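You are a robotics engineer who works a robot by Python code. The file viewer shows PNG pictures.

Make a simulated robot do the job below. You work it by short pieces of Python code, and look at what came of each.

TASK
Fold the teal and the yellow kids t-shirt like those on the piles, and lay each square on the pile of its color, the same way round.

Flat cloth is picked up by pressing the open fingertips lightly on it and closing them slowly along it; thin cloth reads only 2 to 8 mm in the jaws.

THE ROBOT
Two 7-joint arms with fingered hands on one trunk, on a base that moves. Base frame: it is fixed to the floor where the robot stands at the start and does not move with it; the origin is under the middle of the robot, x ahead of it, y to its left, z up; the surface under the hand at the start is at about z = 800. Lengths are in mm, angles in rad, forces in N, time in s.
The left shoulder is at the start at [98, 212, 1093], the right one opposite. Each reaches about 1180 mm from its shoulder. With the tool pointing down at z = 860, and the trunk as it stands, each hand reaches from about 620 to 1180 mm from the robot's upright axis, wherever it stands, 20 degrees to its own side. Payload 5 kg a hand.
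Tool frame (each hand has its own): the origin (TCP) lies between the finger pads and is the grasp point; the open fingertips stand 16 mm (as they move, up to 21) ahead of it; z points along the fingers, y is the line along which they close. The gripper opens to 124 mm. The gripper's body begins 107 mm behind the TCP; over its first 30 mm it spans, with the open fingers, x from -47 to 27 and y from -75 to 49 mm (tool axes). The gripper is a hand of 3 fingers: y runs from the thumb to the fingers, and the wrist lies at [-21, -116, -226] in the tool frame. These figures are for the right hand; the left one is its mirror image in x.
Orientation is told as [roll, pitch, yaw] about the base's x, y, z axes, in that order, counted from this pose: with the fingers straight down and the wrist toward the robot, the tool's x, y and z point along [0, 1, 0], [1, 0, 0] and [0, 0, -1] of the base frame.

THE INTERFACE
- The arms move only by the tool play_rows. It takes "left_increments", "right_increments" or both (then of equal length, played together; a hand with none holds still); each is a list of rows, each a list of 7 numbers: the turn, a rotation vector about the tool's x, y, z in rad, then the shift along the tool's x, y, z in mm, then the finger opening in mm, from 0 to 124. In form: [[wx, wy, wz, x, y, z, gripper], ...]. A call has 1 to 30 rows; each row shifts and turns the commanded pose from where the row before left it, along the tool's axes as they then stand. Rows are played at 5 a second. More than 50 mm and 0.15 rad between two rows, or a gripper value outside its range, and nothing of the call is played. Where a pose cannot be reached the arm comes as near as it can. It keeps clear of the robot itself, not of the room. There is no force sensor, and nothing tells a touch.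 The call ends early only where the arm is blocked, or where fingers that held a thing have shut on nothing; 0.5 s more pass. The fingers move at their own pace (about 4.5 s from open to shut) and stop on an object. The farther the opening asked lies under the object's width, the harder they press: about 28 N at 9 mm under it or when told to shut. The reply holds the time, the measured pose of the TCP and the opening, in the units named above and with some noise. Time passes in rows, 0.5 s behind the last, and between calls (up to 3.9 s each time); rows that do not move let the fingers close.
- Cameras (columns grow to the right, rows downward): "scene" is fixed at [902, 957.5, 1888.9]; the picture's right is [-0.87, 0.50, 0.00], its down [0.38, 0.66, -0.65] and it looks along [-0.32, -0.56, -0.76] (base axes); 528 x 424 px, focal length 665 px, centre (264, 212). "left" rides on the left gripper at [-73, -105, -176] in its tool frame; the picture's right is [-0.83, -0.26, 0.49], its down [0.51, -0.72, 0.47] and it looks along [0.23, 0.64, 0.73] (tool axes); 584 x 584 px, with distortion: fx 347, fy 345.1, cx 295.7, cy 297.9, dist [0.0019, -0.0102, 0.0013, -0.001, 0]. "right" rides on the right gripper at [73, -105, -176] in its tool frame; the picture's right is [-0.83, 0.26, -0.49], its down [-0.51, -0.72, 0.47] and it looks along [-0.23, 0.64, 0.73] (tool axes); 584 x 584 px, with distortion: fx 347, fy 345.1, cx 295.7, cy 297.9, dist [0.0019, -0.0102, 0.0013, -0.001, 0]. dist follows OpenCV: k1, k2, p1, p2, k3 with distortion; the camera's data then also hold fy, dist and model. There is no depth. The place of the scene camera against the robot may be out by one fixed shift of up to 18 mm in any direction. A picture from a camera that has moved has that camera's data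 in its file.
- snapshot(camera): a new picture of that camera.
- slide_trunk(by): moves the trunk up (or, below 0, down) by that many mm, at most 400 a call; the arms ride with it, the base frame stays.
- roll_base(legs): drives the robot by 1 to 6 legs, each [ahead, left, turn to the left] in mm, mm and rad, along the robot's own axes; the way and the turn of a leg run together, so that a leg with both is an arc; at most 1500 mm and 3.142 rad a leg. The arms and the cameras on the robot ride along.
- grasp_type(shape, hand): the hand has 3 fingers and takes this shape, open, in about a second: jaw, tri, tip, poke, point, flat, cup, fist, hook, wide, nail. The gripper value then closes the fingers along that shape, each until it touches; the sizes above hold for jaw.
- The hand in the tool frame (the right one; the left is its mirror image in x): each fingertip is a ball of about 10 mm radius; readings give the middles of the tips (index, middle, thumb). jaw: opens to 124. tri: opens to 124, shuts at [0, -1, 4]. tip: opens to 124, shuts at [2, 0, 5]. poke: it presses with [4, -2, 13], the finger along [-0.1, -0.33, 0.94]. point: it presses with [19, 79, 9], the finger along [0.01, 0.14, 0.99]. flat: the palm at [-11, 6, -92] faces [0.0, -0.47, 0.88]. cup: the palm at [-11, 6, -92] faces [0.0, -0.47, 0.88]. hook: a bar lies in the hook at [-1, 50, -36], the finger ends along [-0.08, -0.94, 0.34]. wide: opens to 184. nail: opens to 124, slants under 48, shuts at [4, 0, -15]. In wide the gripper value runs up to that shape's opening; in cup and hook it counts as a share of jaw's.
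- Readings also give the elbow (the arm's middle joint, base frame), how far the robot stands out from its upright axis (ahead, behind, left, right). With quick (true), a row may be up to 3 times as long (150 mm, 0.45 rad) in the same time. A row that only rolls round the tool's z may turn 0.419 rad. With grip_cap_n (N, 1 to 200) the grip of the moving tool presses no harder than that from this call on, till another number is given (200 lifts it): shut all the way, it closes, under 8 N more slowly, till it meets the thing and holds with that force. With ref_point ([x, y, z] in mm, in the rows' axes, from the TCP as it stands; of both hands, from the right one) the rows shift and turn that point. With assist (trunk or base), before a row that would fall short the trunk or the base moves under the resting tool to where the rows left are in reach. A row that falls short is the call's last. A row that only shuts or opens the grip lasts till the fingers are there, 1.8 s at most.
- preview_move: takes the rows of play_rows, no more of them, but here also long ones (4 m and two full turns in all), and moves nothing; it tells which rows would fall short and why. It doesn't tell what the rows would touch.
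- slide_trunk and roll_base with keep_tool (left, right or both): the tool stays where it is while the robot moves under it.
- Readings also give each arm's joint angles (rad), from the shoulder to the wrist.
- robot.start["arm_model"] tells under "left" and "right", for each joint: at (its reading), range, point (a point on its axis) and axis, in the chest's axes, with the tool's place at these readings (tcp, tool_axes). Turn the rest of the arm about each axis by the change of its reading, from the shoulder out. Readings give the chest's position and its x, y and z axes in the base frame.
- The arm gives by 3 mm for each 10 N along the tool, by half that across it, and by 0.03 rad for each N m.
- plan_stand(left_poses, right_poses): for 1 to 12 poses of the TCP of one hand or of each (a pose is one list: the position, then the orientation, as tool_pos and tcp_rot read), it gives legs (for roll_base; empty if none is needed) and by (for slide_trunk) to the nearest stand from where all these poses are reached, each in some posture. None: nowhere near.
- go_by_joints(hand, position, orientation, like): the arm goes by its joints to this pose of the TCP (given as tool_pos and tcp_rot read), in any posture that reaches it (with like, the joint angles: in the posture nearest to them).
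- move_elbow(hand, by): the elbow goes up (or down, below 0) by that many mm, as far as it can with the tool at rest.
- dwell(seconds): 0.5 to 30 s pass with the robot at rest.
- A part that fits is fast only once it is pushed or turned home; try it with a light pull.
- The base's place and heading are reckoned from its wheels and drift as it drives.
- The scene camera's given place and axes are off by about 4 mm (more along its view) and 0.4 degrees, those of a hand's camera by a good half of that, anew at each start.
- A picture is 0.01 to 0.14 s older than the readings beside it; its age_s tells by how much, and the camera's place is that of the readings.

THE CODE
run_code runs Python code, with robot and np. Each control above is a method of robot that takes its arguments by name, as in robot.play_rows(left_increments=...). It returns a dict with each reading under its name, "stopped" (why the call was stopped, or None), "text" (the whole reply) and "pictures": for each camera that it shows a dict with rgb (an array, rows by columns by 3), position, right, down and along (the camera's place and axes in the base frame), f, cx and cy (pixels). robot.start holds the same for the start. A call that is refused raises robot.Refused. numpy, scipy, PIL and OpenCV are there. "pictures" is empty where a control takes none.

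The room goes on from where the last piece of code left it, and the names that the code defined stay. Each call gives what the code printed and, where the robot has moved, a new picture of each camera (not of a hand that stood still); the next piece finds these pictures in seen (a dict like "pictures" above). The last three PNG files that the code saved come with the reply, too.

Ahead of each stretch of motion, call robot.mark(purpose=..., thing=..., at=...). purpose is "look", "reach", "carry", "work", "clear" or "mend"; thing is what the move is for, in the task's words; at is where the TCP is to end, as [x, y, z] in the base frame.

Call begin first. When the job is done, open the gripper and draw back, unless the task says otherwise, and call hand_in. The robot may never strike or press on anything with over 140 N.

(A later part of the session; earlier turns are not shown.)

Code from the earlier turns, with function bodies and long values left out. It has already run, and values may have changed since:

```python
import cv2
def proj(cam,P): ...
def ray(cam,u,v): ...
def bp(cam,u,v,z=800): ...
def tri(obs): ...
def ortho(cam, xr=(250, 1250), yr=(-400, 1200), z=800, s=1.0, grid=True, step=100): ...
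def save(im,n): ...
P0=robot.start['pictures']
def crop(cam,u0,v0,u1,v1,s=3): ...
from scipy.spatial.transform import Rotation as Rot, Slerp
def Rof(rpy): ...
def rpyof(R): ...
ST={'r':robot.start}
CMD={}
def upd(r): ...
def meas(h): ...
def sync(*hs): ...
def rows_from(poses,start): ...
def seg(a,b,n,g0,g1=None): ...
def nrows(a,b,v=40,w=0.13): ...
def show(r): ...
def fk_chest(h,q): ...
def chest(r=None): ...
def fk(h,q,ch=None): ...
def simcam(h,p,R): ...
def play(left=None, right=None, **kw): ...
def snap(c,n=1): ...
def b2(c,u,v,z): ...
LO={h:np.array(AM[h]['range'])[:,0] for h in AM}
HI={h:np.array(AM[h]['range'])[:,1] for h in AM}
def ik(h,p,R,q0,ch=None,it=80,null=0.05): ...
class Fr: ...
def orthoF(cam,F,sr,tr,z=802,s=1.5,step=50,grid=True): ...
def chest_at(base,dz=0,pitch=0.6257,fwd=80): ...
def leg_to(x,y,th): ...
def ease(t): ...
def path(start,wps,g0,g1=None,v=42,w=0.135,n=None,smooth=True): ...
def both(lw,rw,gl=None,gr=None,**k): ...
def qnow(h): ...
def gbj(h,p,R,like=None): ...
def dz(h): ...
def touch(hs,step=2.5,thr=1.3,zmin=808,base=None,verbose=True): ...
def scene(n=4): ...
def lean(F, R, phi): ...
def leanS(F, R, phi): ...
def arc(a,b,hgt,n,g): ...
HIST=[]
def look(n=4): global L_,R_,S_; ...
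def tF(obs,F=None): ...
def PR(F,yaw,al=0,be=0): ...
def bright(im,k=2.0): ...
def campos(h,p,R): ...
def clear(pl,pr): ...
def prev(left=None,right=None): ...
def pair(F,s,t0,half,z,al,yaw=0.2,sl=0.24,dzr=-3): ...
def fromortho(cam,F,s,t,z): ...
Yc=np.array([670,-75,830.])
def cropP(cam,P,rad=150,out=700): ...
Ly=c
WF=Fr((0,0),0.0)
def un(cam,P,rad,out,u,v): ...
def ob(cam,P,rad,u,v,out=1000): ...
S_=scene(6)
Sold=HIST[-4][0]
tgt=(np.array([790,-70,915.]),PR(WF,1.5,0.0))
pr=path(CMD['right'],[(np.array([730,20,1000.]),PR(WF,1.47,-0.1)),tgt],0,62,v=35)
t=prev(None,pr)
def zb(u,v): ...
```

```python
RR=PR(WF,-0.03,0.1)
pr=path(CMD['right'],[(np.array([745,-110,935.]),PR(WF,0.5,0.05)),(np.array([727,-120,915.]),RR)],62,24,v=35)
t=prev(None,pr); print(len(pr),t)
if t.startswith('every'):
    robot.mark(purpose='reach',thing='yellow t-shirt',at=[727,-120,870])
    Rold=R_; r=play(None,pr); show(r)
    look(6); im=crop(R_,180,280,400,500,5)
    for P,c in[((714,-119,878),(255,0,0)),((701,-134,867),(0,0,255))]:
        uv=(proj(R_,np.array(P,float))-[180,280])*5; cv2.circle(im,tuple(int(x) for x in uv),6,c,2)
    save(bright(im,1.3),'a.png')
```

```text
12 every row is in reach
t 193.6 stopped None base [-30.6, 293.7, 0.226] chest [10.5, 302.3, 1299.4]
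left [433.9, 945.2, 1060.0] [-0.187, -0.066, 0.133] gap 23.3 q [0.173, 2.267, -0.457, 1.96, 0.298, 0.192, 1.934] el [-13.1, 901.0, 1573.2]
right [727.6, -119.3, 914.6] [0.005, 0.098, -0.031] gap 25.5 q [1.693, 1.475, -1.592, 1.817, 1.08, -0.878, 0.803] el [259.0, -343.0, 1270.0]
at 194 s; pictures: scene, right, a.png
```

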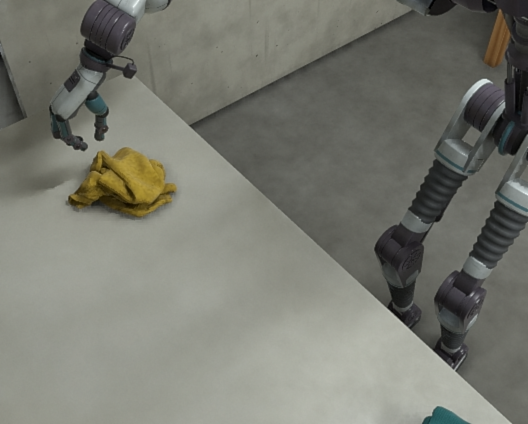

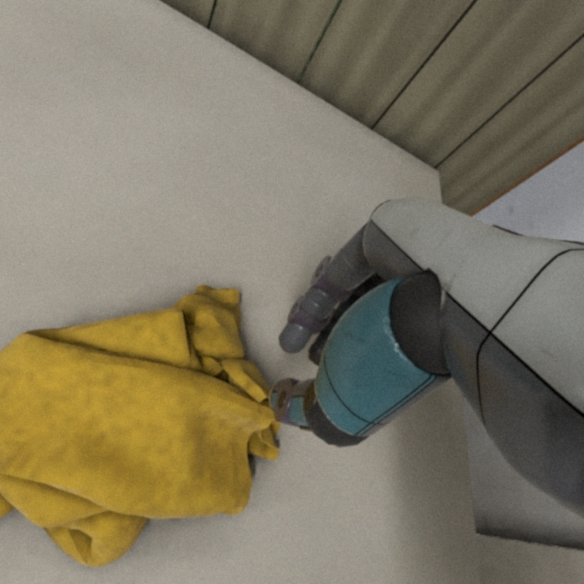

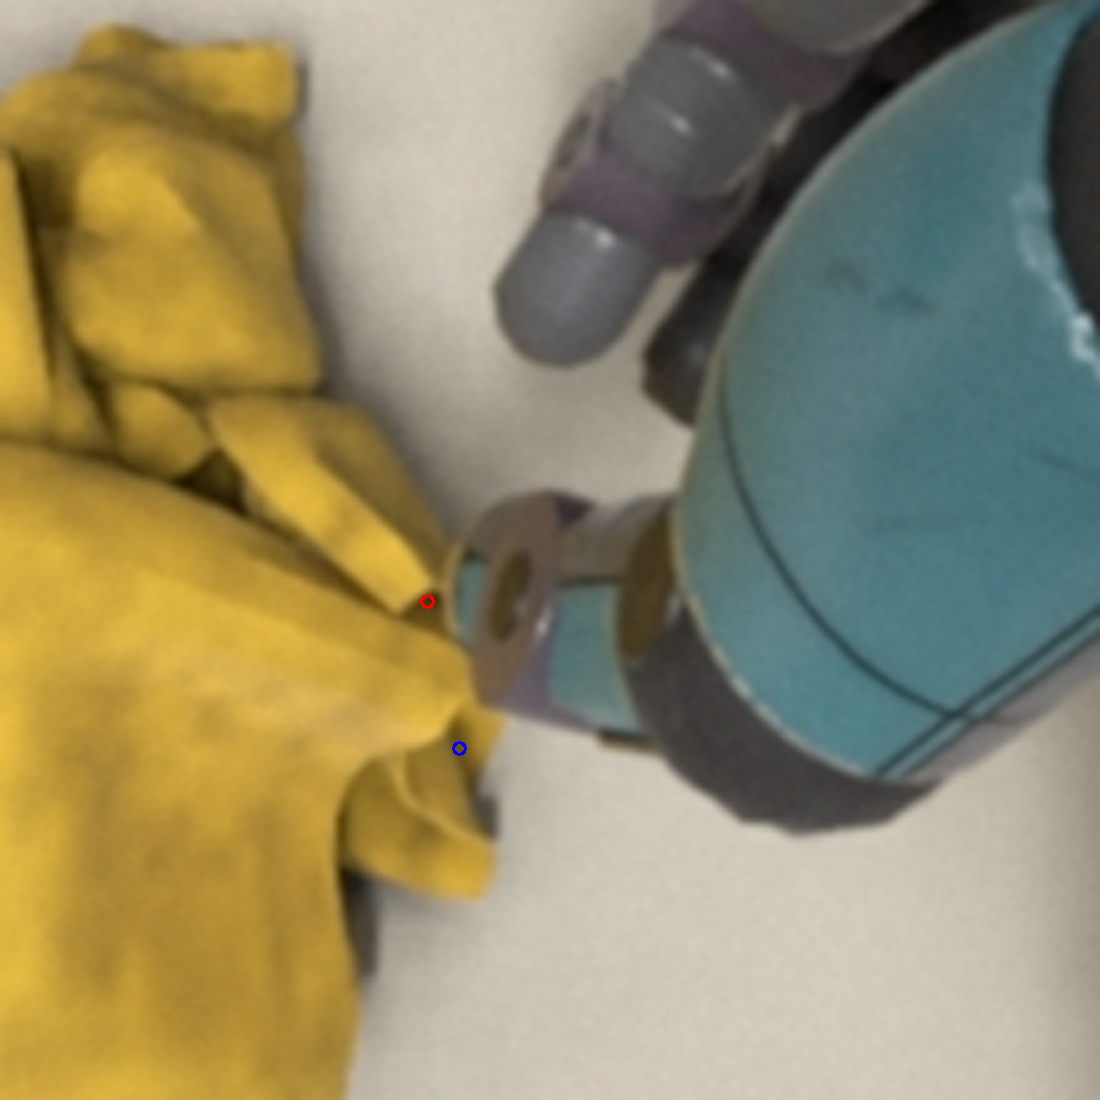

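```python
pr=path(CMD['right'],[(np.array([721,-115,895.]),RR),(np.array([721,-115,866.]),RR)],24,24,v=13)
a=pr[-1][:2]; b=(np.array([713,-115,865.]),RR)
pr+=seg(a,b,6,24,0)+[(*b,0)]*2
r=play(None,pr); print(r['right_finger_gap'],r['right_fingertips'])
if r['right_finger_gap']>1:
    robot.mark(purpose='work',thing='yellow t-shirt',at=[640,215,1385])
    r=play(None,path(b,[(np.array([722,-115,945.]),RR)],0,v=20)); print(r['right_finger_gap'],r['right_fingertips'])
look(4); save(bright(crop(R_,160,280,400,520,4),1.3),'a.png'); save(bright(crop(S_,50,100,200,230,6),1.3),'b.png')
```

```text
3.7 [[10.2, 12.2, 5.0], [-14.8, 6.7, 2.0], [-0.2, -3.8, 1.3]]
3.7 [[8.0, 11.9, 4.9], [-14.8, 6.7, 2.0], [-1.2, -3.4, 1.2]]
at 199 s; pictures: scene, right, a.png, b.png
```

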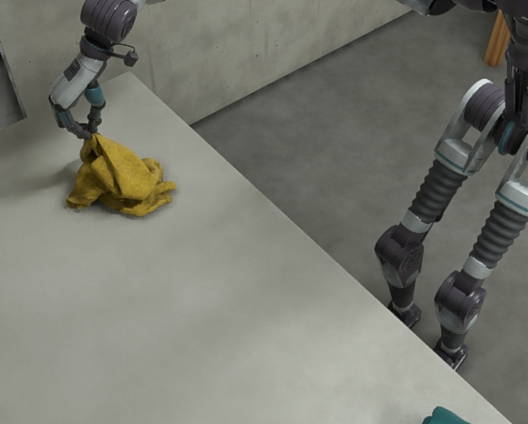

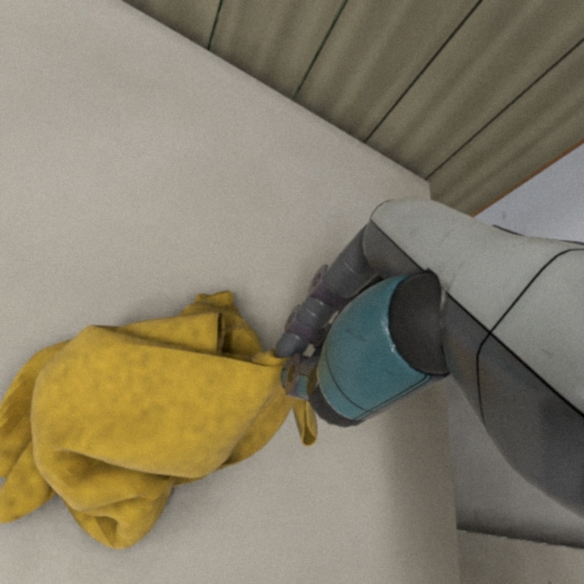

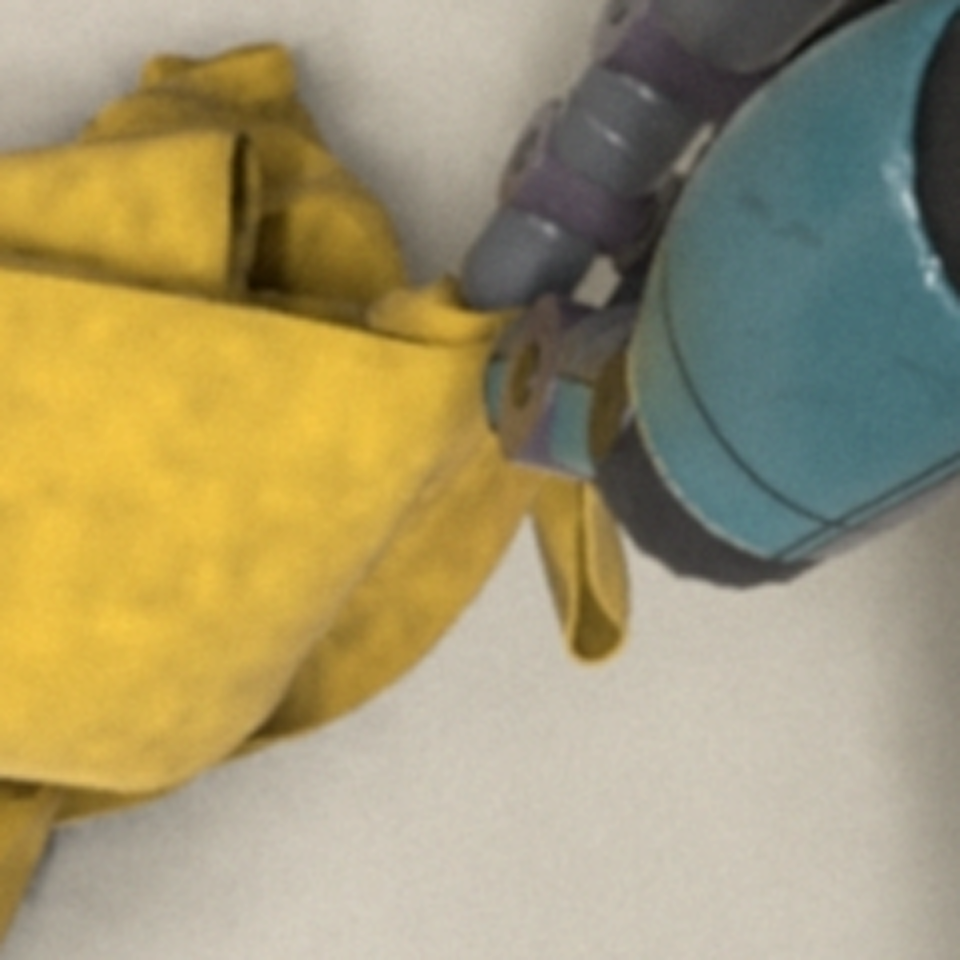

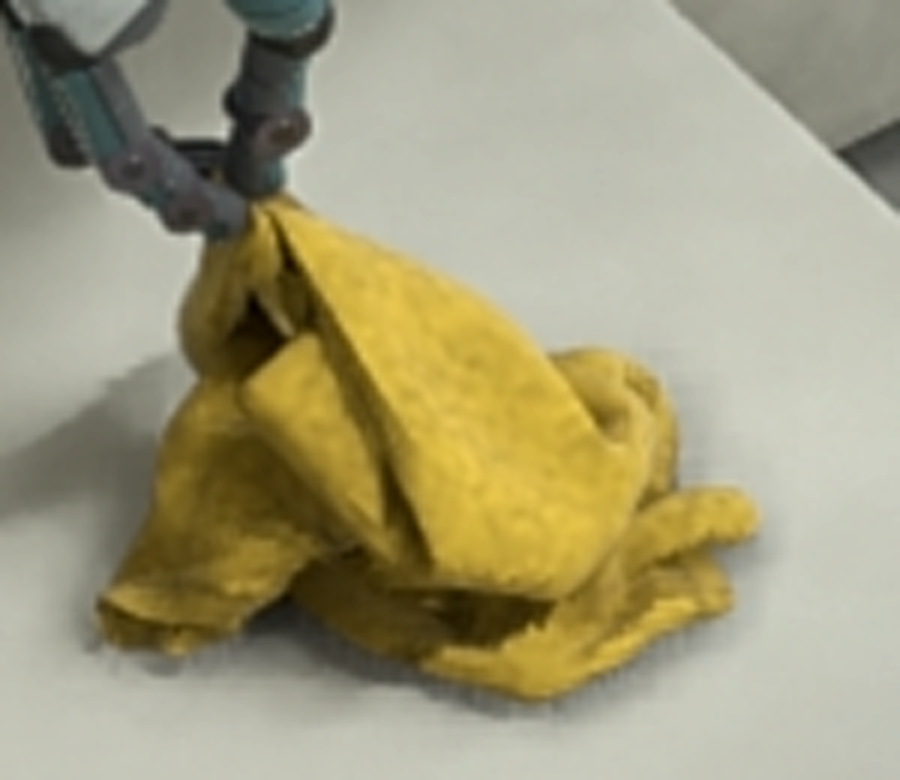

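```python
pr=path(CMD['right'],[(np.array([705,-60,1130.]),PR(WF,0.25,-0.05)),(np.array([660,100,1330.]),PR(WF,0.6,-0.35)),(np.array([640,215,1370.]),PR(WF,0.8,-0.5))],0,v=32)
t=prev(None,pr); print(len(pr),t)
if t.startswith('every'):
    r=play(None,pr); show(r)
    r=upd(robot.dwell(seconds=1.0))
    look(3); save(bright(crop(S_,90,0,290,300,4),1.3),'a.png')
```

```text
19 every row is in reach
t 203.7 stopped None base [-30.6, 293.7, 0.226] chest [10.4, 301.8, 1299.4]
left [434.0, 944.5, 1060.0] [-0.187, -0.066, 0.133] gap 23.3 q [0.173, 2.267, -0.457, 1.96, 0.302, 0.192, 1.93] el [-13.0, 901.0, 1572.9]
right [641.0, 214.9, 1370.3] [0.005, -0.501, 0.799] gap 3.3 q [2.107, 1.314, -1.189, 2.18, 1.491, -0.901, 0.445] el [325.0, -307.9, 1328.1]
at 207 s; pictures: scene, right, a.png
```

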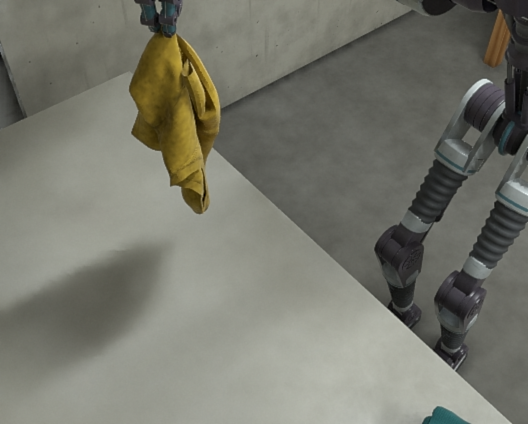

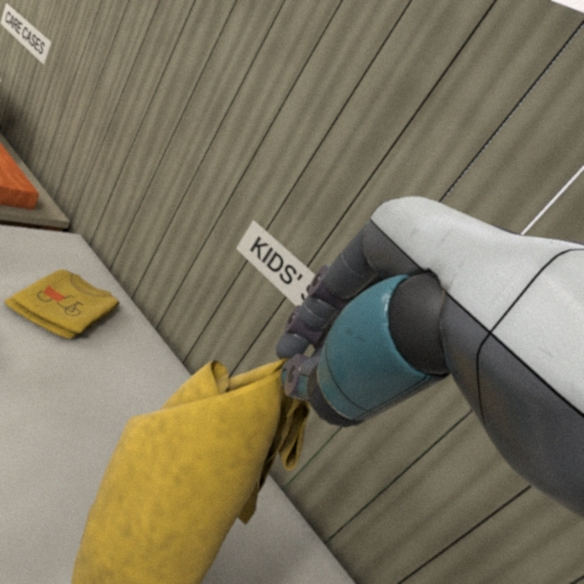

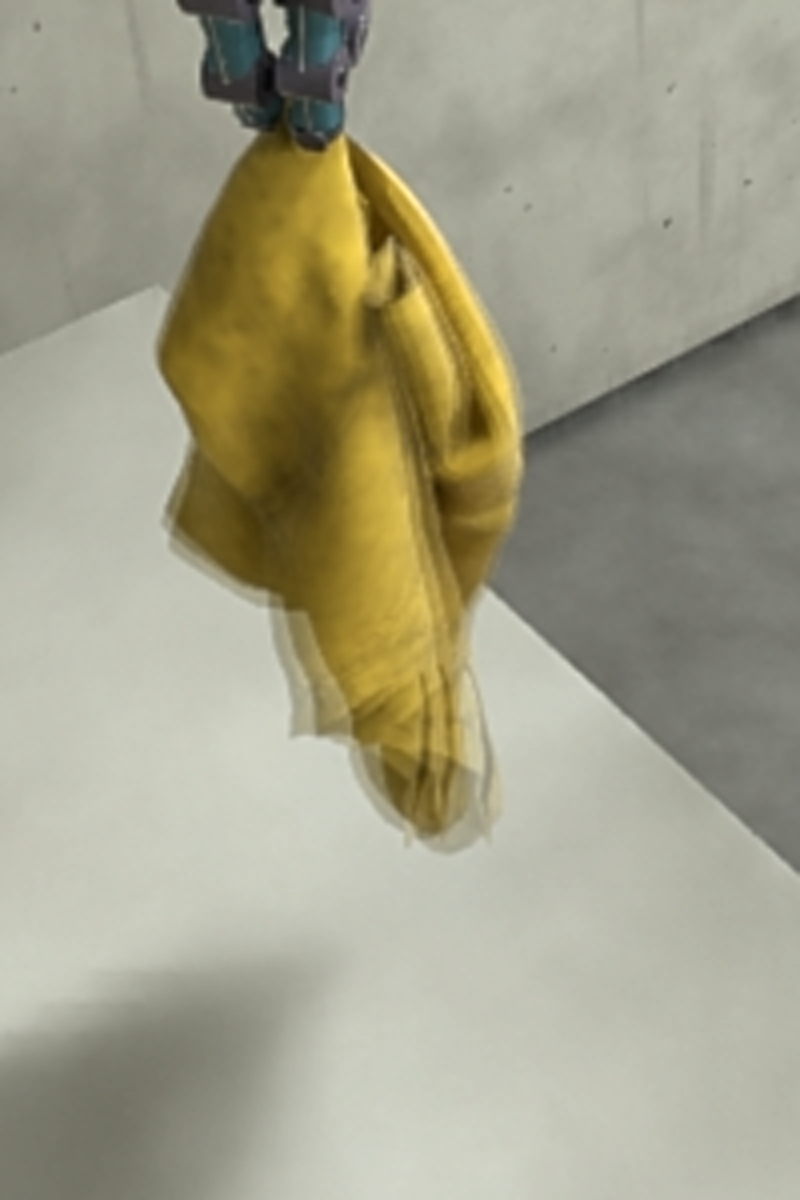

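```python
tp,tR=np.array([600,470,1180.]),PR(WF,-1.45,-1.05)
best=[]
for seed in([1.2,0.6,-1.2,2.0,0.9,-1.1,-0.2],[1.6,1.0,-1.5,2.0,0.9,-1.0,0.2],[0.9,0.9,-0.8,2.0,1.5,-0.4,-0.8],[1.0,1.2,-0.8,2.2,2.2,-0.6,-1.2]):
    q,e,pts=ik('left',tp,tR,seed,null=0.0,it=60); print(q.round(2),round(e,1),pts[3].round())
q,e,pts=ik('left',tp,tR,[1.0,1.2,-0.8,2.2,2.2,-0.6,-1.2],null=0.0,it=60)
for t in np.linspace(0,1,9):
    p,R,pts,_=fk('left',qnow('left')*(1-t)+q*t); print('   ',p.round(),rpyof(R).round(2),'el',pts[3].round(),'wr',pts[5].round())
```

```text
[ 1.15  0.67 -0.6   1.73  2.46 -1.05 -1.17] 0.0 [ 198.  854. 1033.]
[ 1.33  0.82 -0.91  1.73  2.75 -0.94 -1.38] 0.0 [ 194.  901. 1107.]
[ 1.14  0.67 -0.59  1.73  2.45 -1.06 -1.16] 0.0 [ 198.  851. 1030.]
[ 1.22  0.74 -0.72  1.73  2.57 -1.   -1.25] 0.0 [ 195.  875. 1062.]
    [ 434.  945. 1059.] [-0.19 -0.07  0.13] el [ -13.  902. 1573.] wr [ 297.  990. 1269.]
    [ 456.  990. 1057.] [-0.17 -0.25  0.23] el [ -67.  940. 1505.] wr [ 281. 1011. 1241.]
    [ 470. 1012. 1032.] [-0.18 -0.31  0.31] el [ -99.  967. 1424.] wr [ 283. 1017. 1204.]
    [488. 995. 992.] [-0.21 -0.28  0.31] el [-104.  983. 1337.] wr [ 304. 1008. 1167.]
    [518. 931. 959.] [-0.28 -0.23  0.19] el [ -83.  987. 1251.] wr [ 345.  983. 1137.]
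    [557. 829. 955.] [-0.38 -0.25 -0.05] el [ -38.  978. 1175.] wr [ 400.  942. 1120.]
    [592. 706. 993.] [-0.46 -0.42 -0.38] el [  28.  956. 1115.] wr [ 466.  884. 1122.]
    [ 609.  581. 1072.] [-0.4  -0.71 -0.79] el [ 109.  922. 1077.] wr [ 532.  812. 1146.]
    [ 600.  470. 1180.] [ 0.   -1.05 -1.45] el [ 195.  875. 1062.] wr [ 591.  724. 1192.]
at 207 s; pictures: none, as the robot has not moved
```

```python
robot.mark(purpose='reach',thing='yellow t-shirt',at=tp.tolist())
r=gbj('left',tp,tR,q); show(r)
a=snap('left'); look(1); b=snap('left')
print(np.abs(a['rgb'].astype(int)-b['rgb']).max(2).__gt__(50).sum())
save(bright(crop(S_,90,0,290,240,4),1.3),'a.png'); save(bright(cv2.resize(L_['rgb'],None,fx=2,fy=2,interpolation=cv2.INTER_CUBIC),1.6),'b.png')
```

```text
t 211.4 stopped None base [-30.5, 293.7, 0.226] chest [10.8, 302.4, 1298.9]
left [600.2, 469.6, 1179.1] [-0.003, -1.047, -1.447] gap 23.3 q [-0.799, 2.367, 0.798, 1.726, 0.716, 1.07, 0.885] el [243.0, 899.0, 1403.0]
right [641.1, 215.7, 1370.3] [0.005, -0.501, 0.799] gap 3.3 q [2.108, 1.314, -1.187, 2.182, 1.491, -0.901, 0.445] el [325.0, -307.9, 1328.1]
0
at 211 s; pictures: scene, left, a.png, b.png
```

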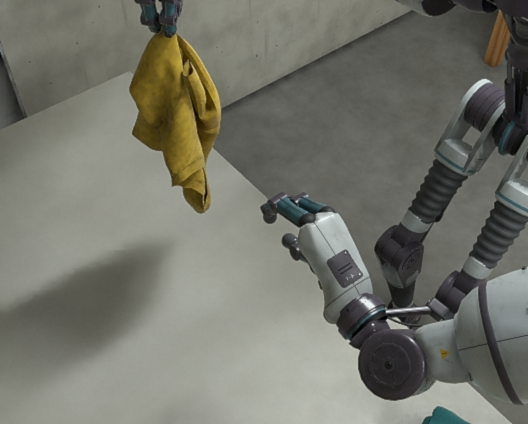

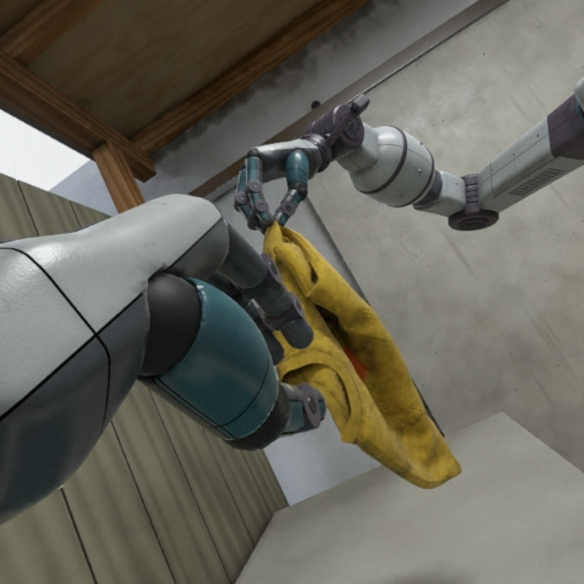

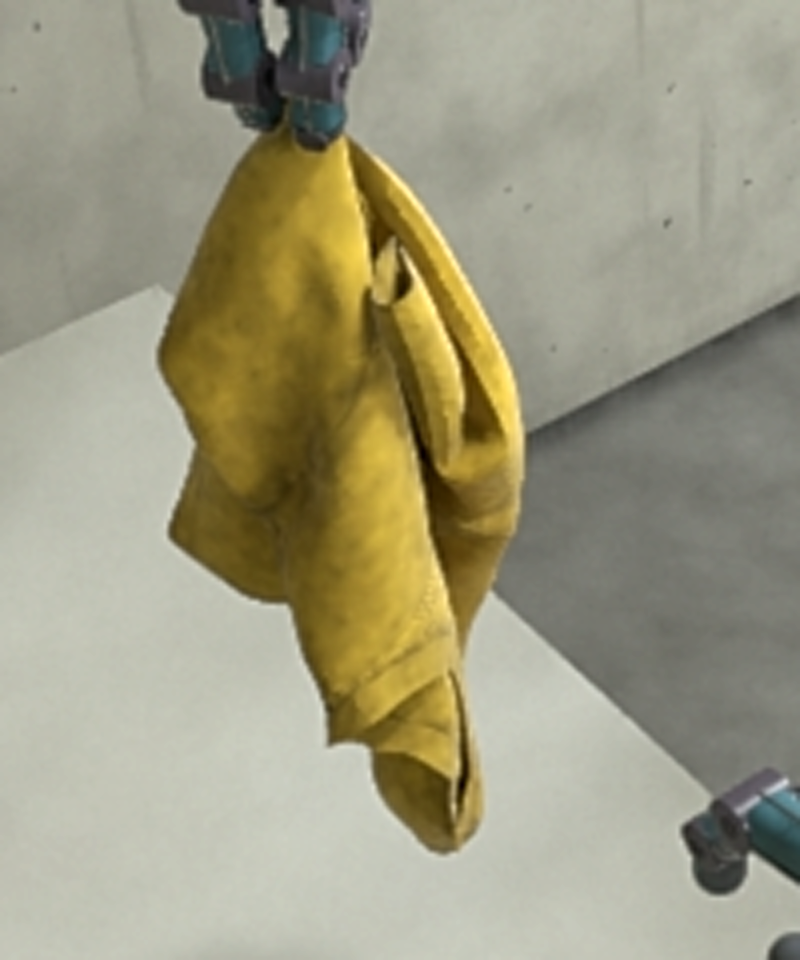

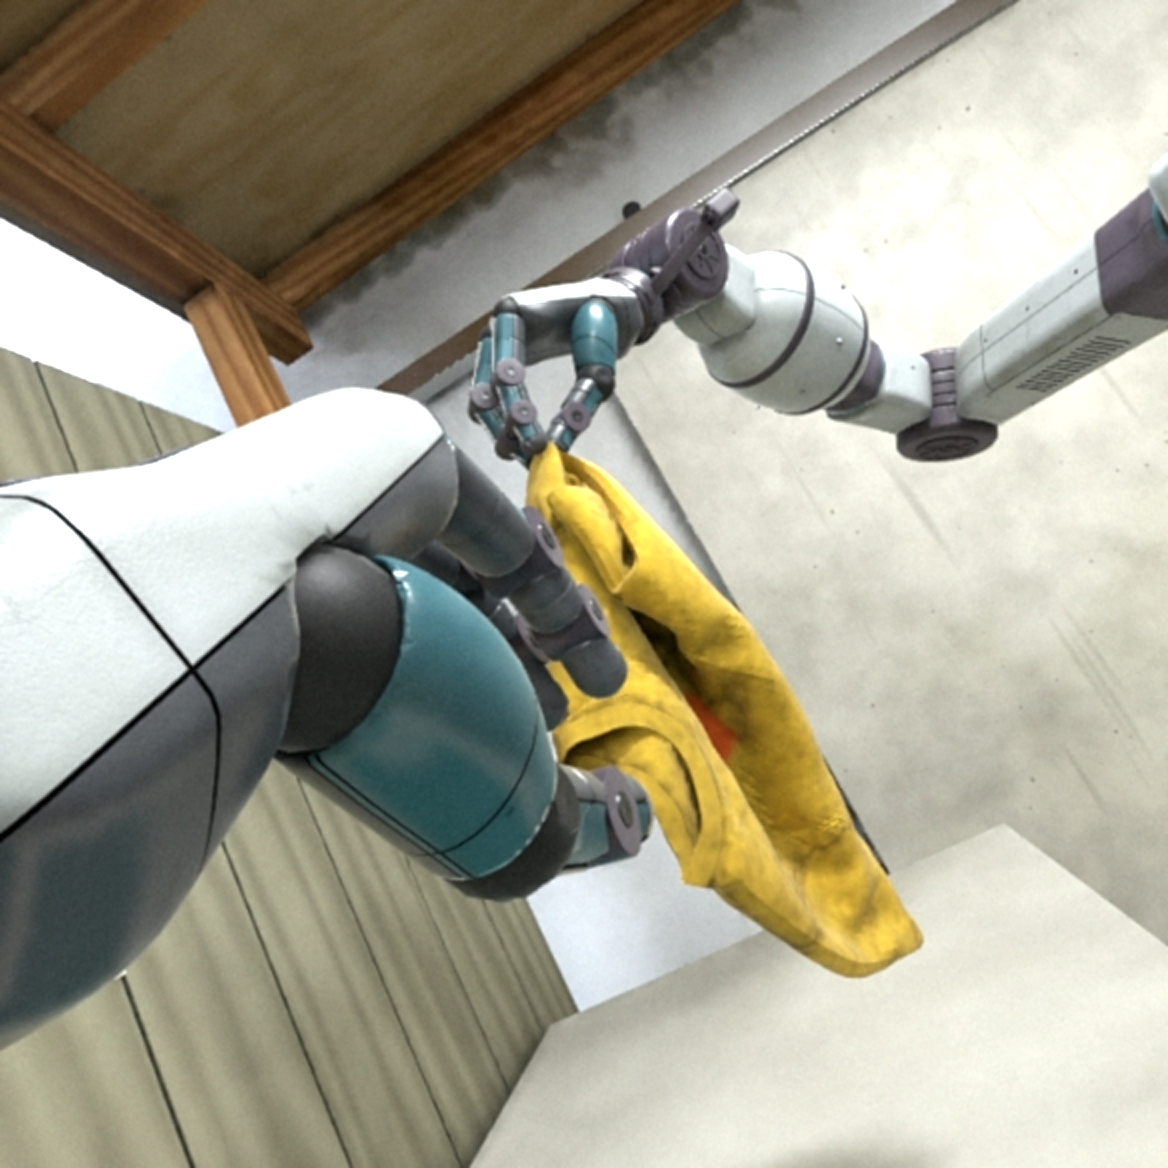

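```python
def upright(cam,P,w=500,h=620,s=1.7,grid=True):
    """view on a vertical plane through P, facing the camera"""
    P=np.asarray(P,float); d=P-cam['position']; d[2]=0; d/=np.linalg.norm(d); e=np.array([d[1],-d[0],0])
    A,Z=np.meshgrid(np.arange(-w/2,w/2,1/s),np.arange(h/2,-h/2,-1/s))
    W=P+A[...,None]*e+Z[...,None]*np.array([0,0,1.])
    uv=proj(cam,W).astype(np.float32)
    im=cv2.remap(np.ascontiguousarray(cam['rgb']),uv[...,0],uv[...,1],cv2.INTER_CUBIC)
    if grid:
        for z in range(int((P[2]-h/2)//50+1)*50,int(P[2]+h/2),50):
            r=int((P[2]+h/2-z)*s); cv2.line(im,(0,r),(12,r),(255,0,0),1); cv2.putText(im,str(z),(14,r+4),0,0.4,(255,60,60),1)
    return im,(lambda u,v:(cam,*proj(cam,P+(u/s-w/2)*e+(h/2-v/s)*np.array([0,0,1.]))))
look(8)
Pm=[640,215,1120]
iL,fL=upright(L_,Pm,w=330,h=560,s=2); iS,fS=upright(S_,Pm,w=330,h=560,s=2)
save(np.hstack([bright(iL,1.6),bright(iS,1.3)]),'a.png'); save(bright(crop(R_,60,330,340,584,4),1.4),'b.png')
```

```text
at 211 s; pictures: a.png, b.png
```

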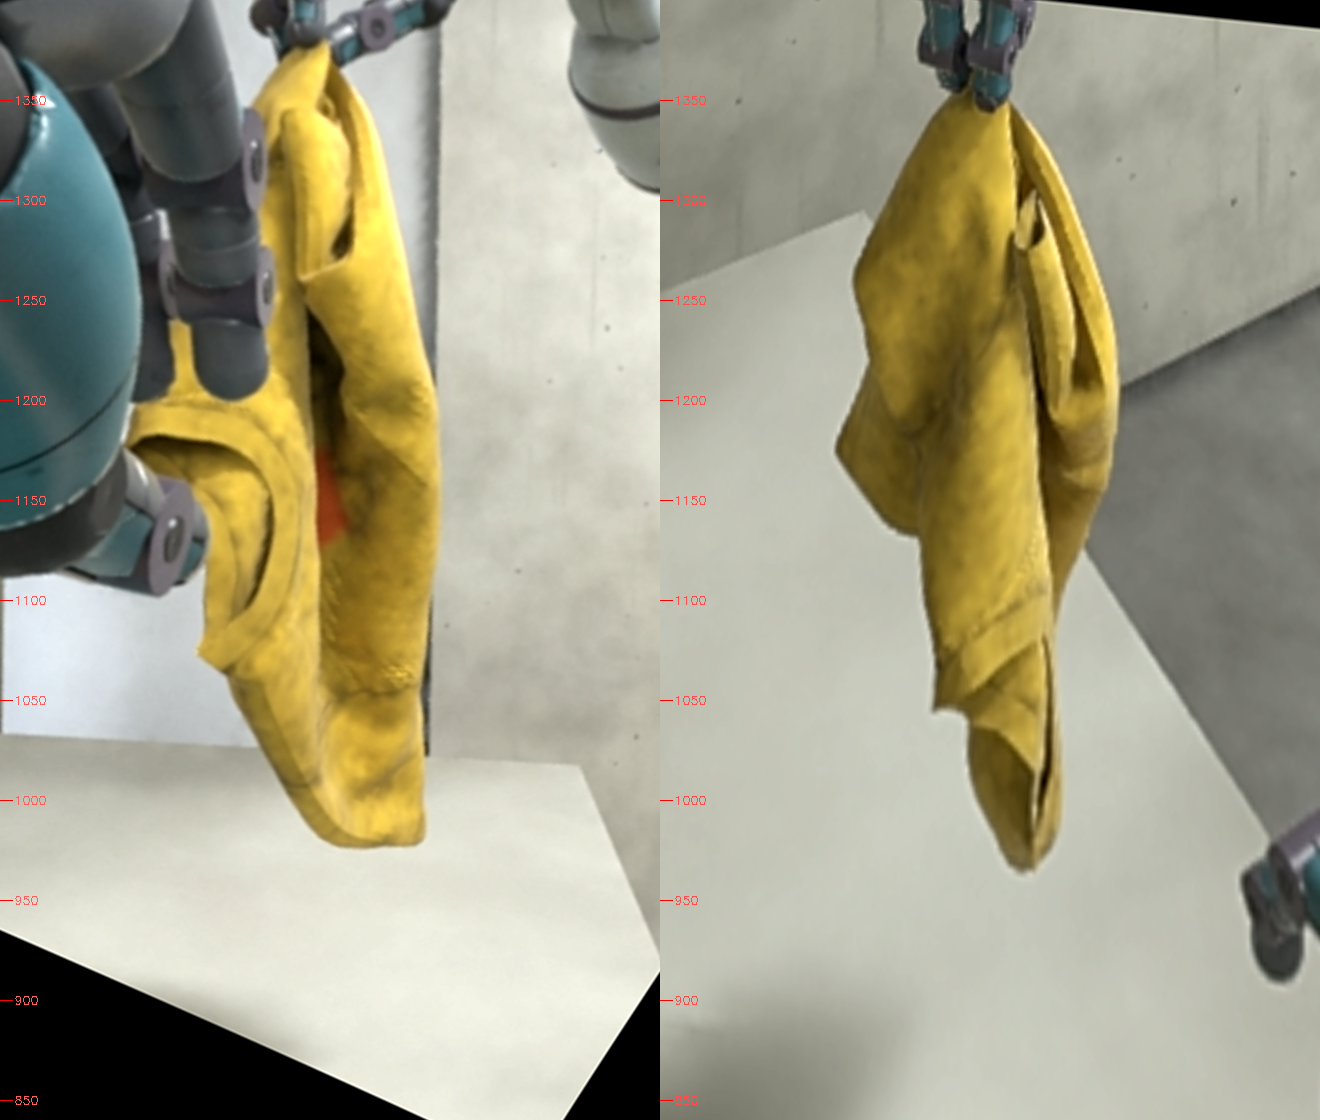

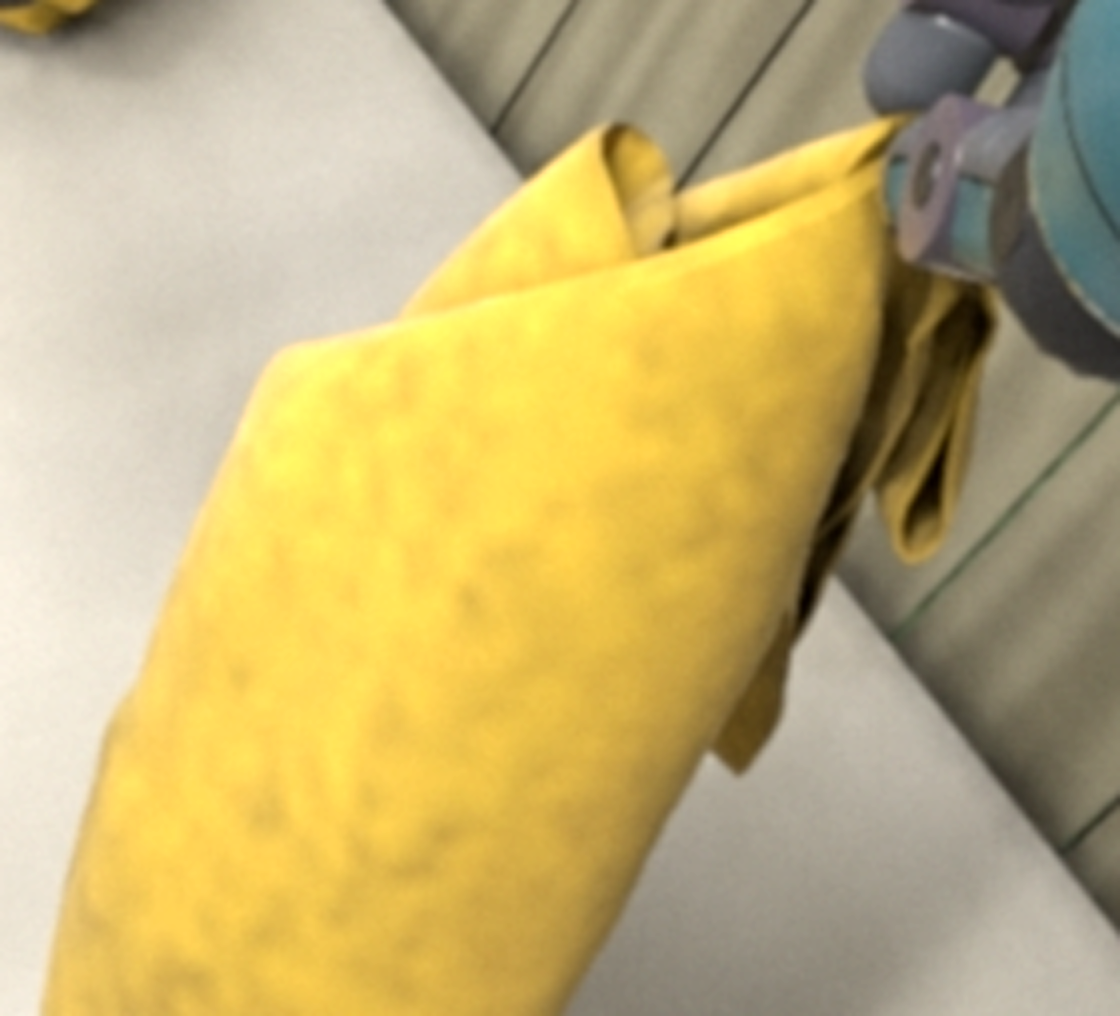

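```python
def T2(a,b): return tF([fL(*a),fS(b[0]-660,b[1])],WF)
for n,a,b in[('N1',(125,445),(935,712)),('N2',(198,652),(1038,775)),('N2b',(198,652),(1037,800)),('bottom',(345,845),(1028,870)),('seam',(290,790),(1035,850)),('stick',(285,112),(1020,245)),('fold',(303,278),(1055,415)),('botR',(424,835),(1060,700))]: print(n,T2(a,b))
save(np.hstack([bright(crop(L_,290,340,480,500,5),1.7),bright(crop(S_,150,140,230,220,10),1.3)]),'a.png')
```

```text
N1 (array([ 700.7,  318.4, 1174.7]), array([4.3, 4.3]))
N2 (array([ 657.8,  308.8, 1100.3]), array([12., 12.]))
N2b (array([ 658.6,  313.4, 1098.9]), array([8.6, 8.6]))
bottom (array([627.4, 237.2, 986.7]), array([2., 2.]))
seam (array([ 639.1,  268.1, 1026.4]), array([4., 4.]))
stick (array([ 644.9,  273.6, 1323. ]), array([2.4, 2.4]))
fold (array([ 632.3,  283.6, 1247.8]), array([1.5, 1.5]))
botR (array([591.6, 176.2, 980.3]), array([10.8, 10.8]))
at 211 s; pictures: a.png
```

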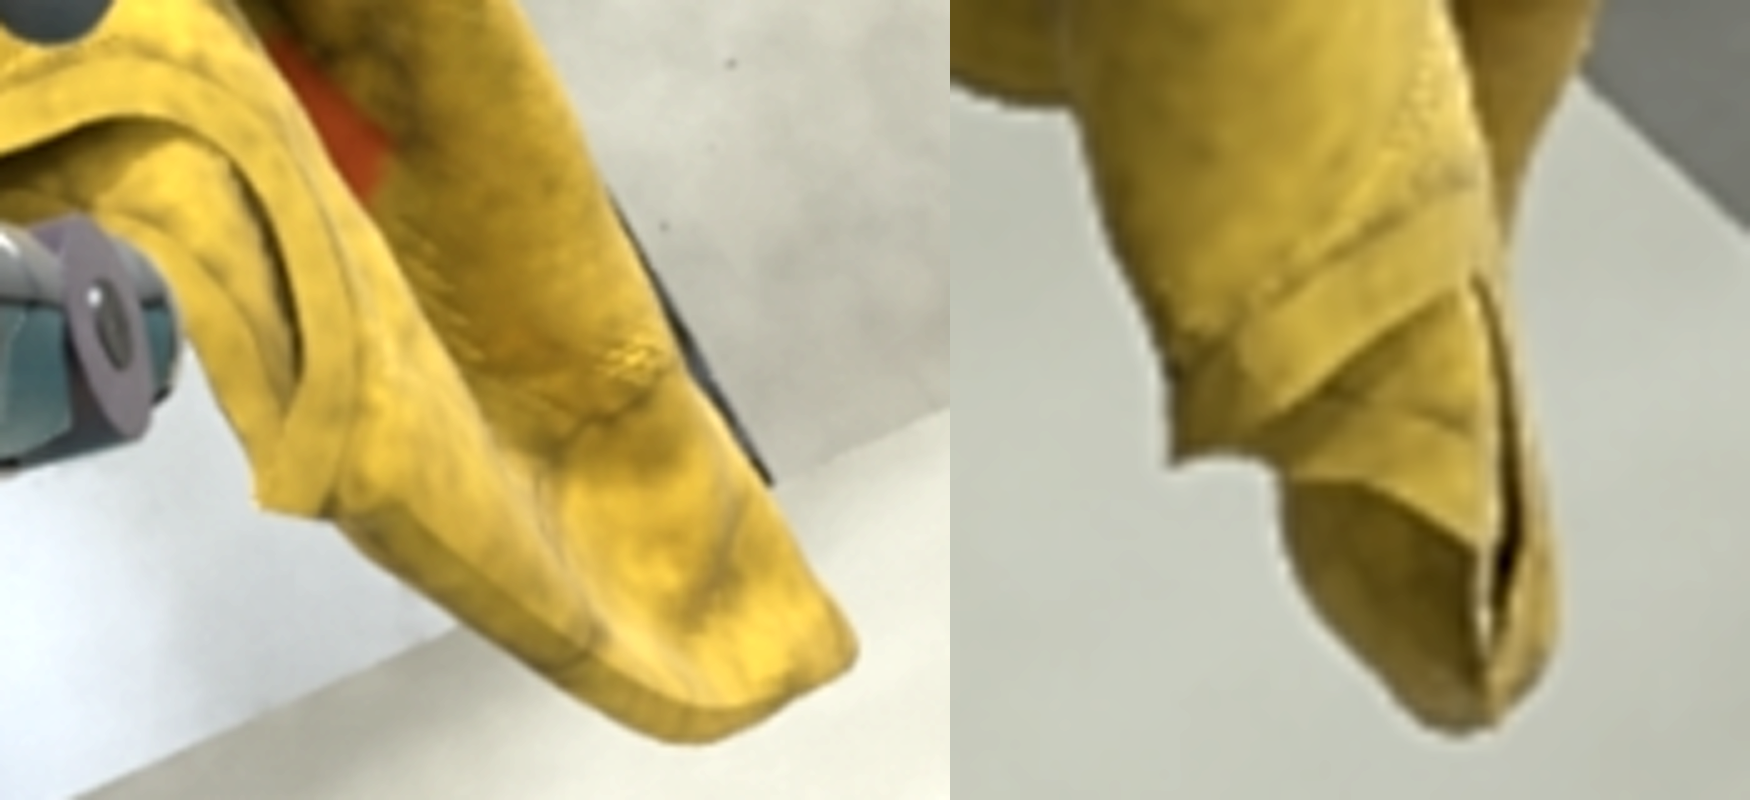

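```python
def Rzy(z,y):
    z=np.array(z,float); z/=np.linalg.norm(z); y=np.array(y,float); y-=z*(y@z); y/=np.linalg.norm(y)
    return np.stack([np.cross(y,z),y,z],1)
zd=np.array([-0.35,-0.94,0.15]); RG=Rzy(zd,[0.93,-0.37,0]); PG=np.array([640,268,1040.])
pre=PG-RG[:,2]*130
pl=path(CMD['left'],[(pre,RG)],23,50); g=seg(pl[-1][:2],(PG,RG),3,50)
h1=seg(g[-1][:2],(np.array([680,400,1330.]),PR(WF,0.1,-0.4)),10,0)
print(prev(pl+g)); print(prev(pl[1::2]+g+h1))
def jpath(h,q1,p1):
    q0=qnow(h); p0=fk(h,q0)[0]; P=np.array([fk(h,q0*(1-t)+q1*t)[0] for t in np.linspace(0,1,21)])
    d=p1-p0; tt=np.clip((P-p0)@d/(d@d),0,1); dev=np.linalg.norm(P-p0-tt[:,None]*d,axis=1).max()
    return round(dev),round(min(p0[2],p1[2])-P[:,2].min()),P
seen_q=[]
rng=np.random.default_rng(0)
for i in range(60):
    s=LO['left']+rng.random(7)*(HI['left']-LO['left'])
    q,e,pts=ik('left',pre,RG,s,null=0.0,it=60)
    if e<2 and all(np.abs(q-x).max()>0.5 for x in seen_q):
        seen_q.append(q); print(q.round(2),pts[3].round(),jpath('left',q,pre)[:2])
```

```text
left hand would fall short: row 10, 11, 12, 13, 14, 15, 16 (row 10: joint 1, 2 at its end (1 is at the shoulder); short by 9.0 mm and 0.07 rad; another posture of the arm reaches the last pose; with assist the robot looks for a place from which the rows are in reach)
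left hand would fall short: row 5, 6, 7, 8, 9, 10, 19 (row 5: joint 1, 2 at its end (1 is at the shoulder); short by 9.0 mm and 0.07 rad; another posture of the arm reaches the last pose; with assist the robot looks for a place from which the rows are in reach)
[ 0.94 -0.4   0.49  1.38 -1.99  1.84 -2.86] [276. 405. 929.] (581, 90)
[ 0.86 -0.03 -0.03  1.38 -1.5   1.44 -2.78] [226. 554. 881.] (536, 71)
[ 1.    0.39 -0.65  1.38 -0.87  1.   -2.97] [222. 733. 940.] (523, 42)
[ 1.79  0.56 -2.03  1.38 -2.47 -0.91 -0.79] [ 332.  828. 1204.] (757, 174)
[ 1.27  0.57 -1.17  1.38  2.86 -0.82 -0.18] [ 254.  814. 1036.] (687, 180)
[ 0.94 -0.4   0.49  1.38  1.16 -1.84  0.29] [276. 405. 929.] (840, 253)
[ 0.86 -0.03 -0.04  1.38  1.65 -1.43  0.36] [226. 556. 881.] (748, 223)
[ 1.82  0.55 -2.08  1.38  0.73  0.93  2.33] [ 338.  824. 1214.] (505, 41)
[ 1.24  0.56 -1.11  1.38 -0.34  0.83  3.  ] [ 250.  808. 1025.] (482, 56)
at 211 s; pictures: scene
```

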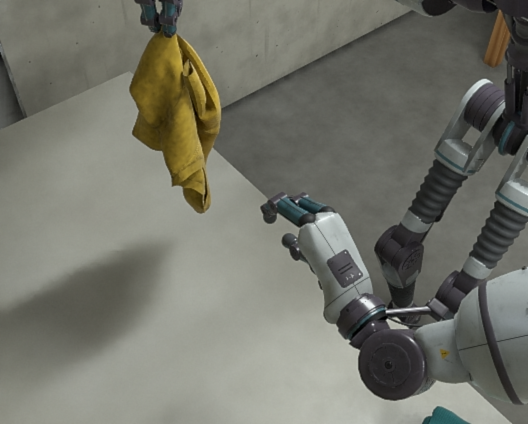

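```python
from scipy.optimize import minimize
ROT=np.radians(50)
def rotabout(P,c,a): return c+Rot.from_euler('z',a).as_matrix()@(np.asarray(P,float)-c)
RG=Rot.from_euler('z',ROT).as_matrix()@Rzy(zd,[0.93,-0.37,0]); PG=rotabout([640,268,1040.],CMD['right'][0],ROT)
pre=PG-RG[:,2]*150+[0,0,15]
print(PG.round(),pre.round(),RG[:,2].round(2))
for s in([1.0,0.6,-0.8,2.0,2.0,-0.6,0.2],[0.8,0.3,-0.4,2.0,1.5,-0.8,0.4],[1.2,0.8,-1.1,2.0,2.4,-0.4,0.0]):
    q,e,pts=ik('left',pre,RG,s,null=0.0,it=80); print(q.round(2),round(e),pts[3].round())
qT,e,pts=ik('left',pre,RG,[0.8,0.3,-0.4,2.0,1.5,-0.8,0.4],null=0.0,it=80)
q0=qnow('left')
def trace(qs,n=8):
    Q=[a*(1-t)+b*t for a,b in zip(qs[:-1],qs[1:]) for t in np.linspace(0,1,n,endpoint=False)]+[qs[-1]]
    F=[fk('left',q) for q in Q]; return np.array([f[0] for f in F]),np.array([f[2][5] for f in F]),np.array([f[2][3] for f in F])
def cost(x):
    P,Wr,E=trace([q0,x,qT]); c=np.linalg.norm(np.diff(P,axis=0),axis=1).sum()+0.5*np.linalg.norm(np.diff(Wr,axis=0),axis=1).sum()
    c+=60*(np.abs(x-q0).max()+np.abs(x-qT).max())
    for A,zm in((P,1000),(Wr,990)): c+=10*np.clip(zm-A[:,2],0,None).sum()+10*np.clip(A[:,0]-850,0,None).sum()+10*np.clip(260-A[:,0],0,None).sum()
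    c+=10*np.clip(170-np.linalg.norm(P[:,:2]-[640,230],axis=1),0,None).sum()
    return c
res=minimize(cost,(q0+qT)/2,method='Powell',bounds=list(zip(LO['left']+0.1,HI['left']-0.1)),options=dict(maxfev=1500,xtol=0.02))
qV=res.x; print(qV.round(2),res.fun)
P,Wr,E=trace([q0,qV,qT],5)
for a,b,c in zip(P,Wr,E): print(a.round(),b.round(),c.round())
```

```text
[ 599.  249. 1040.] [ 526.  378. 1033.] [ 0.49 -0.86  0.15]
[ 0.88  0.85 -1.21  2.26  2.14  0.64  0.22] 0 [ 72. 881. 997.]
[ 0.17  0.1  -0.25  2.26  0.88 -0.47  0.92] 0 [-95. 534. 818.]
[ 0.61  0.74 -0.89  2.26  2.28  0.45 -0.05] 0 [ 13. 831. 934.]
[ 0.5   1.45 -0.36  2.41  0.49 -0.14  2.19] 1239.3656068773178
[ 601.  469. 1179.] [ 591.  723. 1191.] [ 244.  898. 1403.]
[ 576.  571. 1177.] [ 508.  809. 1232.] [ 140.  940. 1442.]
[ 539.  642. 1172.] [ 419.  855. 1242.] [  37.  967. 1436.]
[ 505.  668. 1160.] [ 347.  856. 1225.] [ -45.  982. 1388.]
[ 484.  643. 1150.] [ 304.  816. 1200.] [ -89.  987. 1312.]
[ 473.  576. 1156.] [ 285.  744. 1187.] [ -85.  984. 1227.]
[ 490.  547. 1120.] [ 298.  713. 1128.] [ -76.  949. 1101.]
[ 503.  512. 1086.] [ 306.  672. 1075.] [-75. 881. 989.]
[ 513.  470. 1058.] [ 311.  623. 1031.] [-80. 783. 900.]
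[ 520.  425. 1039.] [314. 569. 999.] [-89. 665. 842.]
[ 526.  378. 1033.] [317. 512. 979.] [-95. 534. 818.]
at 211 s; pictures: none, as the robot has not moved
```

```python
ROT=np.radians(30); old=CMD['right'][0].copy(); new=np.array([695,190,1410.])
Rz=Rot.from_euler('z',ROT).as_matrix()
def mv(P): return new+Rz@(np.asarray(P,float)-old)
RG=Rz@Rzy(zd,[0.93,-0.37,0]); PG=mv([640,268,1040.]); pre=PG-RG[:,2]*150+[0,0,10]
qT,e,pts=ik('left',pre,RG,[1.0,0.4,-0.6,1.9,1.9,-0.7,0.4],null=0.0,it=80); print(PG.round(),pre.round(),qT.round(2),round(e),pts[3].round())
res=minimize(cost,qV,method='Powell',bounds=list(zip(LO['left']+0.1,HI['left']-0.1)),options=dict(maxfev=1200,xtol=0.02)); qV=res.x; print(qV.round(2))
P,Wr,E=trace([q0,qV,qT],5)
for a,b,c in zip(P,Wr,E): print(a.round(),b.round(),c.round())
def eased(a,b,n,g):
    sl=Slerp([0,1],Rot.from_matrix([a[1],b[1]])); return [(a[0]+(b[0]-a[0])*ease(k/n),sl(ease(k/n)).as_matrix(),g) for k in range(1,n+1)]
pr=eased(CMD['right'],(new,Rz@CMD['right'][1]),12,0); print(prev(None,pr))
```

```text
[ 668.  236. 1080.] [ 644.  382. 1068.] [ 0.78  0.56 -0.66  1.92  1.62 -0.26  0.79] 0 [111. 783. 917.]
[ 0.29  1.56 -0.12  2.4   0.52 -0.16  1.89]
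[ 601.  469. 1179.] [ 591.  723. 1191.] [ 244.  898. 1403.]
[ 582.  552. 1174.] [ 517.  792. 1228.] [ 154.  936. 1437.]
[ 552.  616. 1168.] [ 439.  831. 1242.] [  64.  962. 1438.]
[ 519.  649. 1157.] [ 369.  838. 1237.] [ -15.  978. 1407.]
[ 493.  646. 1147.] [ 317.  814. 1222.] [ -70.  986. 1350.]
[ 474.  608. 1145.] [ 284.  764. 1210.] [ -93.  987. 1278.]
[ 508.  630. 1118.] [ 307.  779. 1161.] [ -90.  975. 1183.]
[ 544.  618. 1086.] [ 341.  770. 1108.] [ -64.  947. 1093.]
[ 582.  570. 1061.] [ 387.  733. 1061.] [ -19.  905. 1015.]
[ 618.  489. 1053.] [ 440.  669. 1027.] [ 42. 850. 955.]
[ 644.  382. 1068.] [ 493.  580. 1014.] [111. 783. 917.]
every row is in reach
at 211 s; pictures: scene
```

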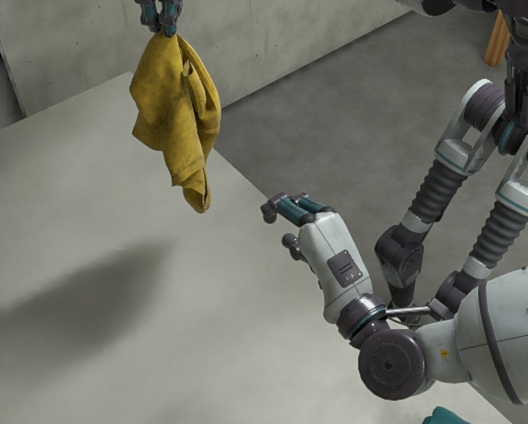

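```python
robot.mark(purpose='work',thing='yellow t-shirt',at=new.tolist())
r=play(seg(CMD['left'],CMD['left'],12,23,55),pr)
robot.mark(purpose='reach',thing='yellow t-shirt',at=pre.tolist())
pv,Rv,_,_=fk('left',qV)
r=gbj('left',pv,Rv,qV); show(r)
if np.abs(qnow('left')-qV).max()<0.8:
    r=gbj('left',pre,RG,qT); show(r)
look(4)
Pm=[690,210,1150]
iL,fL=upright(L_,Pm,w=330,h=400,s=2.5); iS,fS=upright(S_,Pm,w=330,h=400,s=2.5)
save(np.hstack([bright(iL,1.6),bright(iS,1.3)]),'a.png')
```

```text
t 218.7 stopped None base [-30.6, 293.7, 0.226] chest [10.2, 302.2, 1299.5]
left [473.3, 608.4, 1146.5] [-1.011, -0.285, 0.283] gap 52.9 q [0.195, 1.564, -0.031, 2.402, 0.496, -0.159, 1.923] el [-94.1, 987.0, 1281.0]
right [695.7, 190.3, 1410.0] [-0.003, -0.503, 1.321] gap 3.3 q [2.019, 1.173, -1.08, 1.726, 2.213, -1.072, -0.49] el [380.1, -270.1, 1321.8]
Traceback (most recent call last):
  File "code79", line 8, in <module>
    r=gbj('left',pre,RG,qT); show(r)
  File "code13", line 5, in gbj
    r=upd(robot.go_by_joints(**a));
          ~~~~~~~~~~~~~~~~~~^^^^^
Refused: it found no way there; nothing moved
at 219 s; pictures: scene, right, left
```

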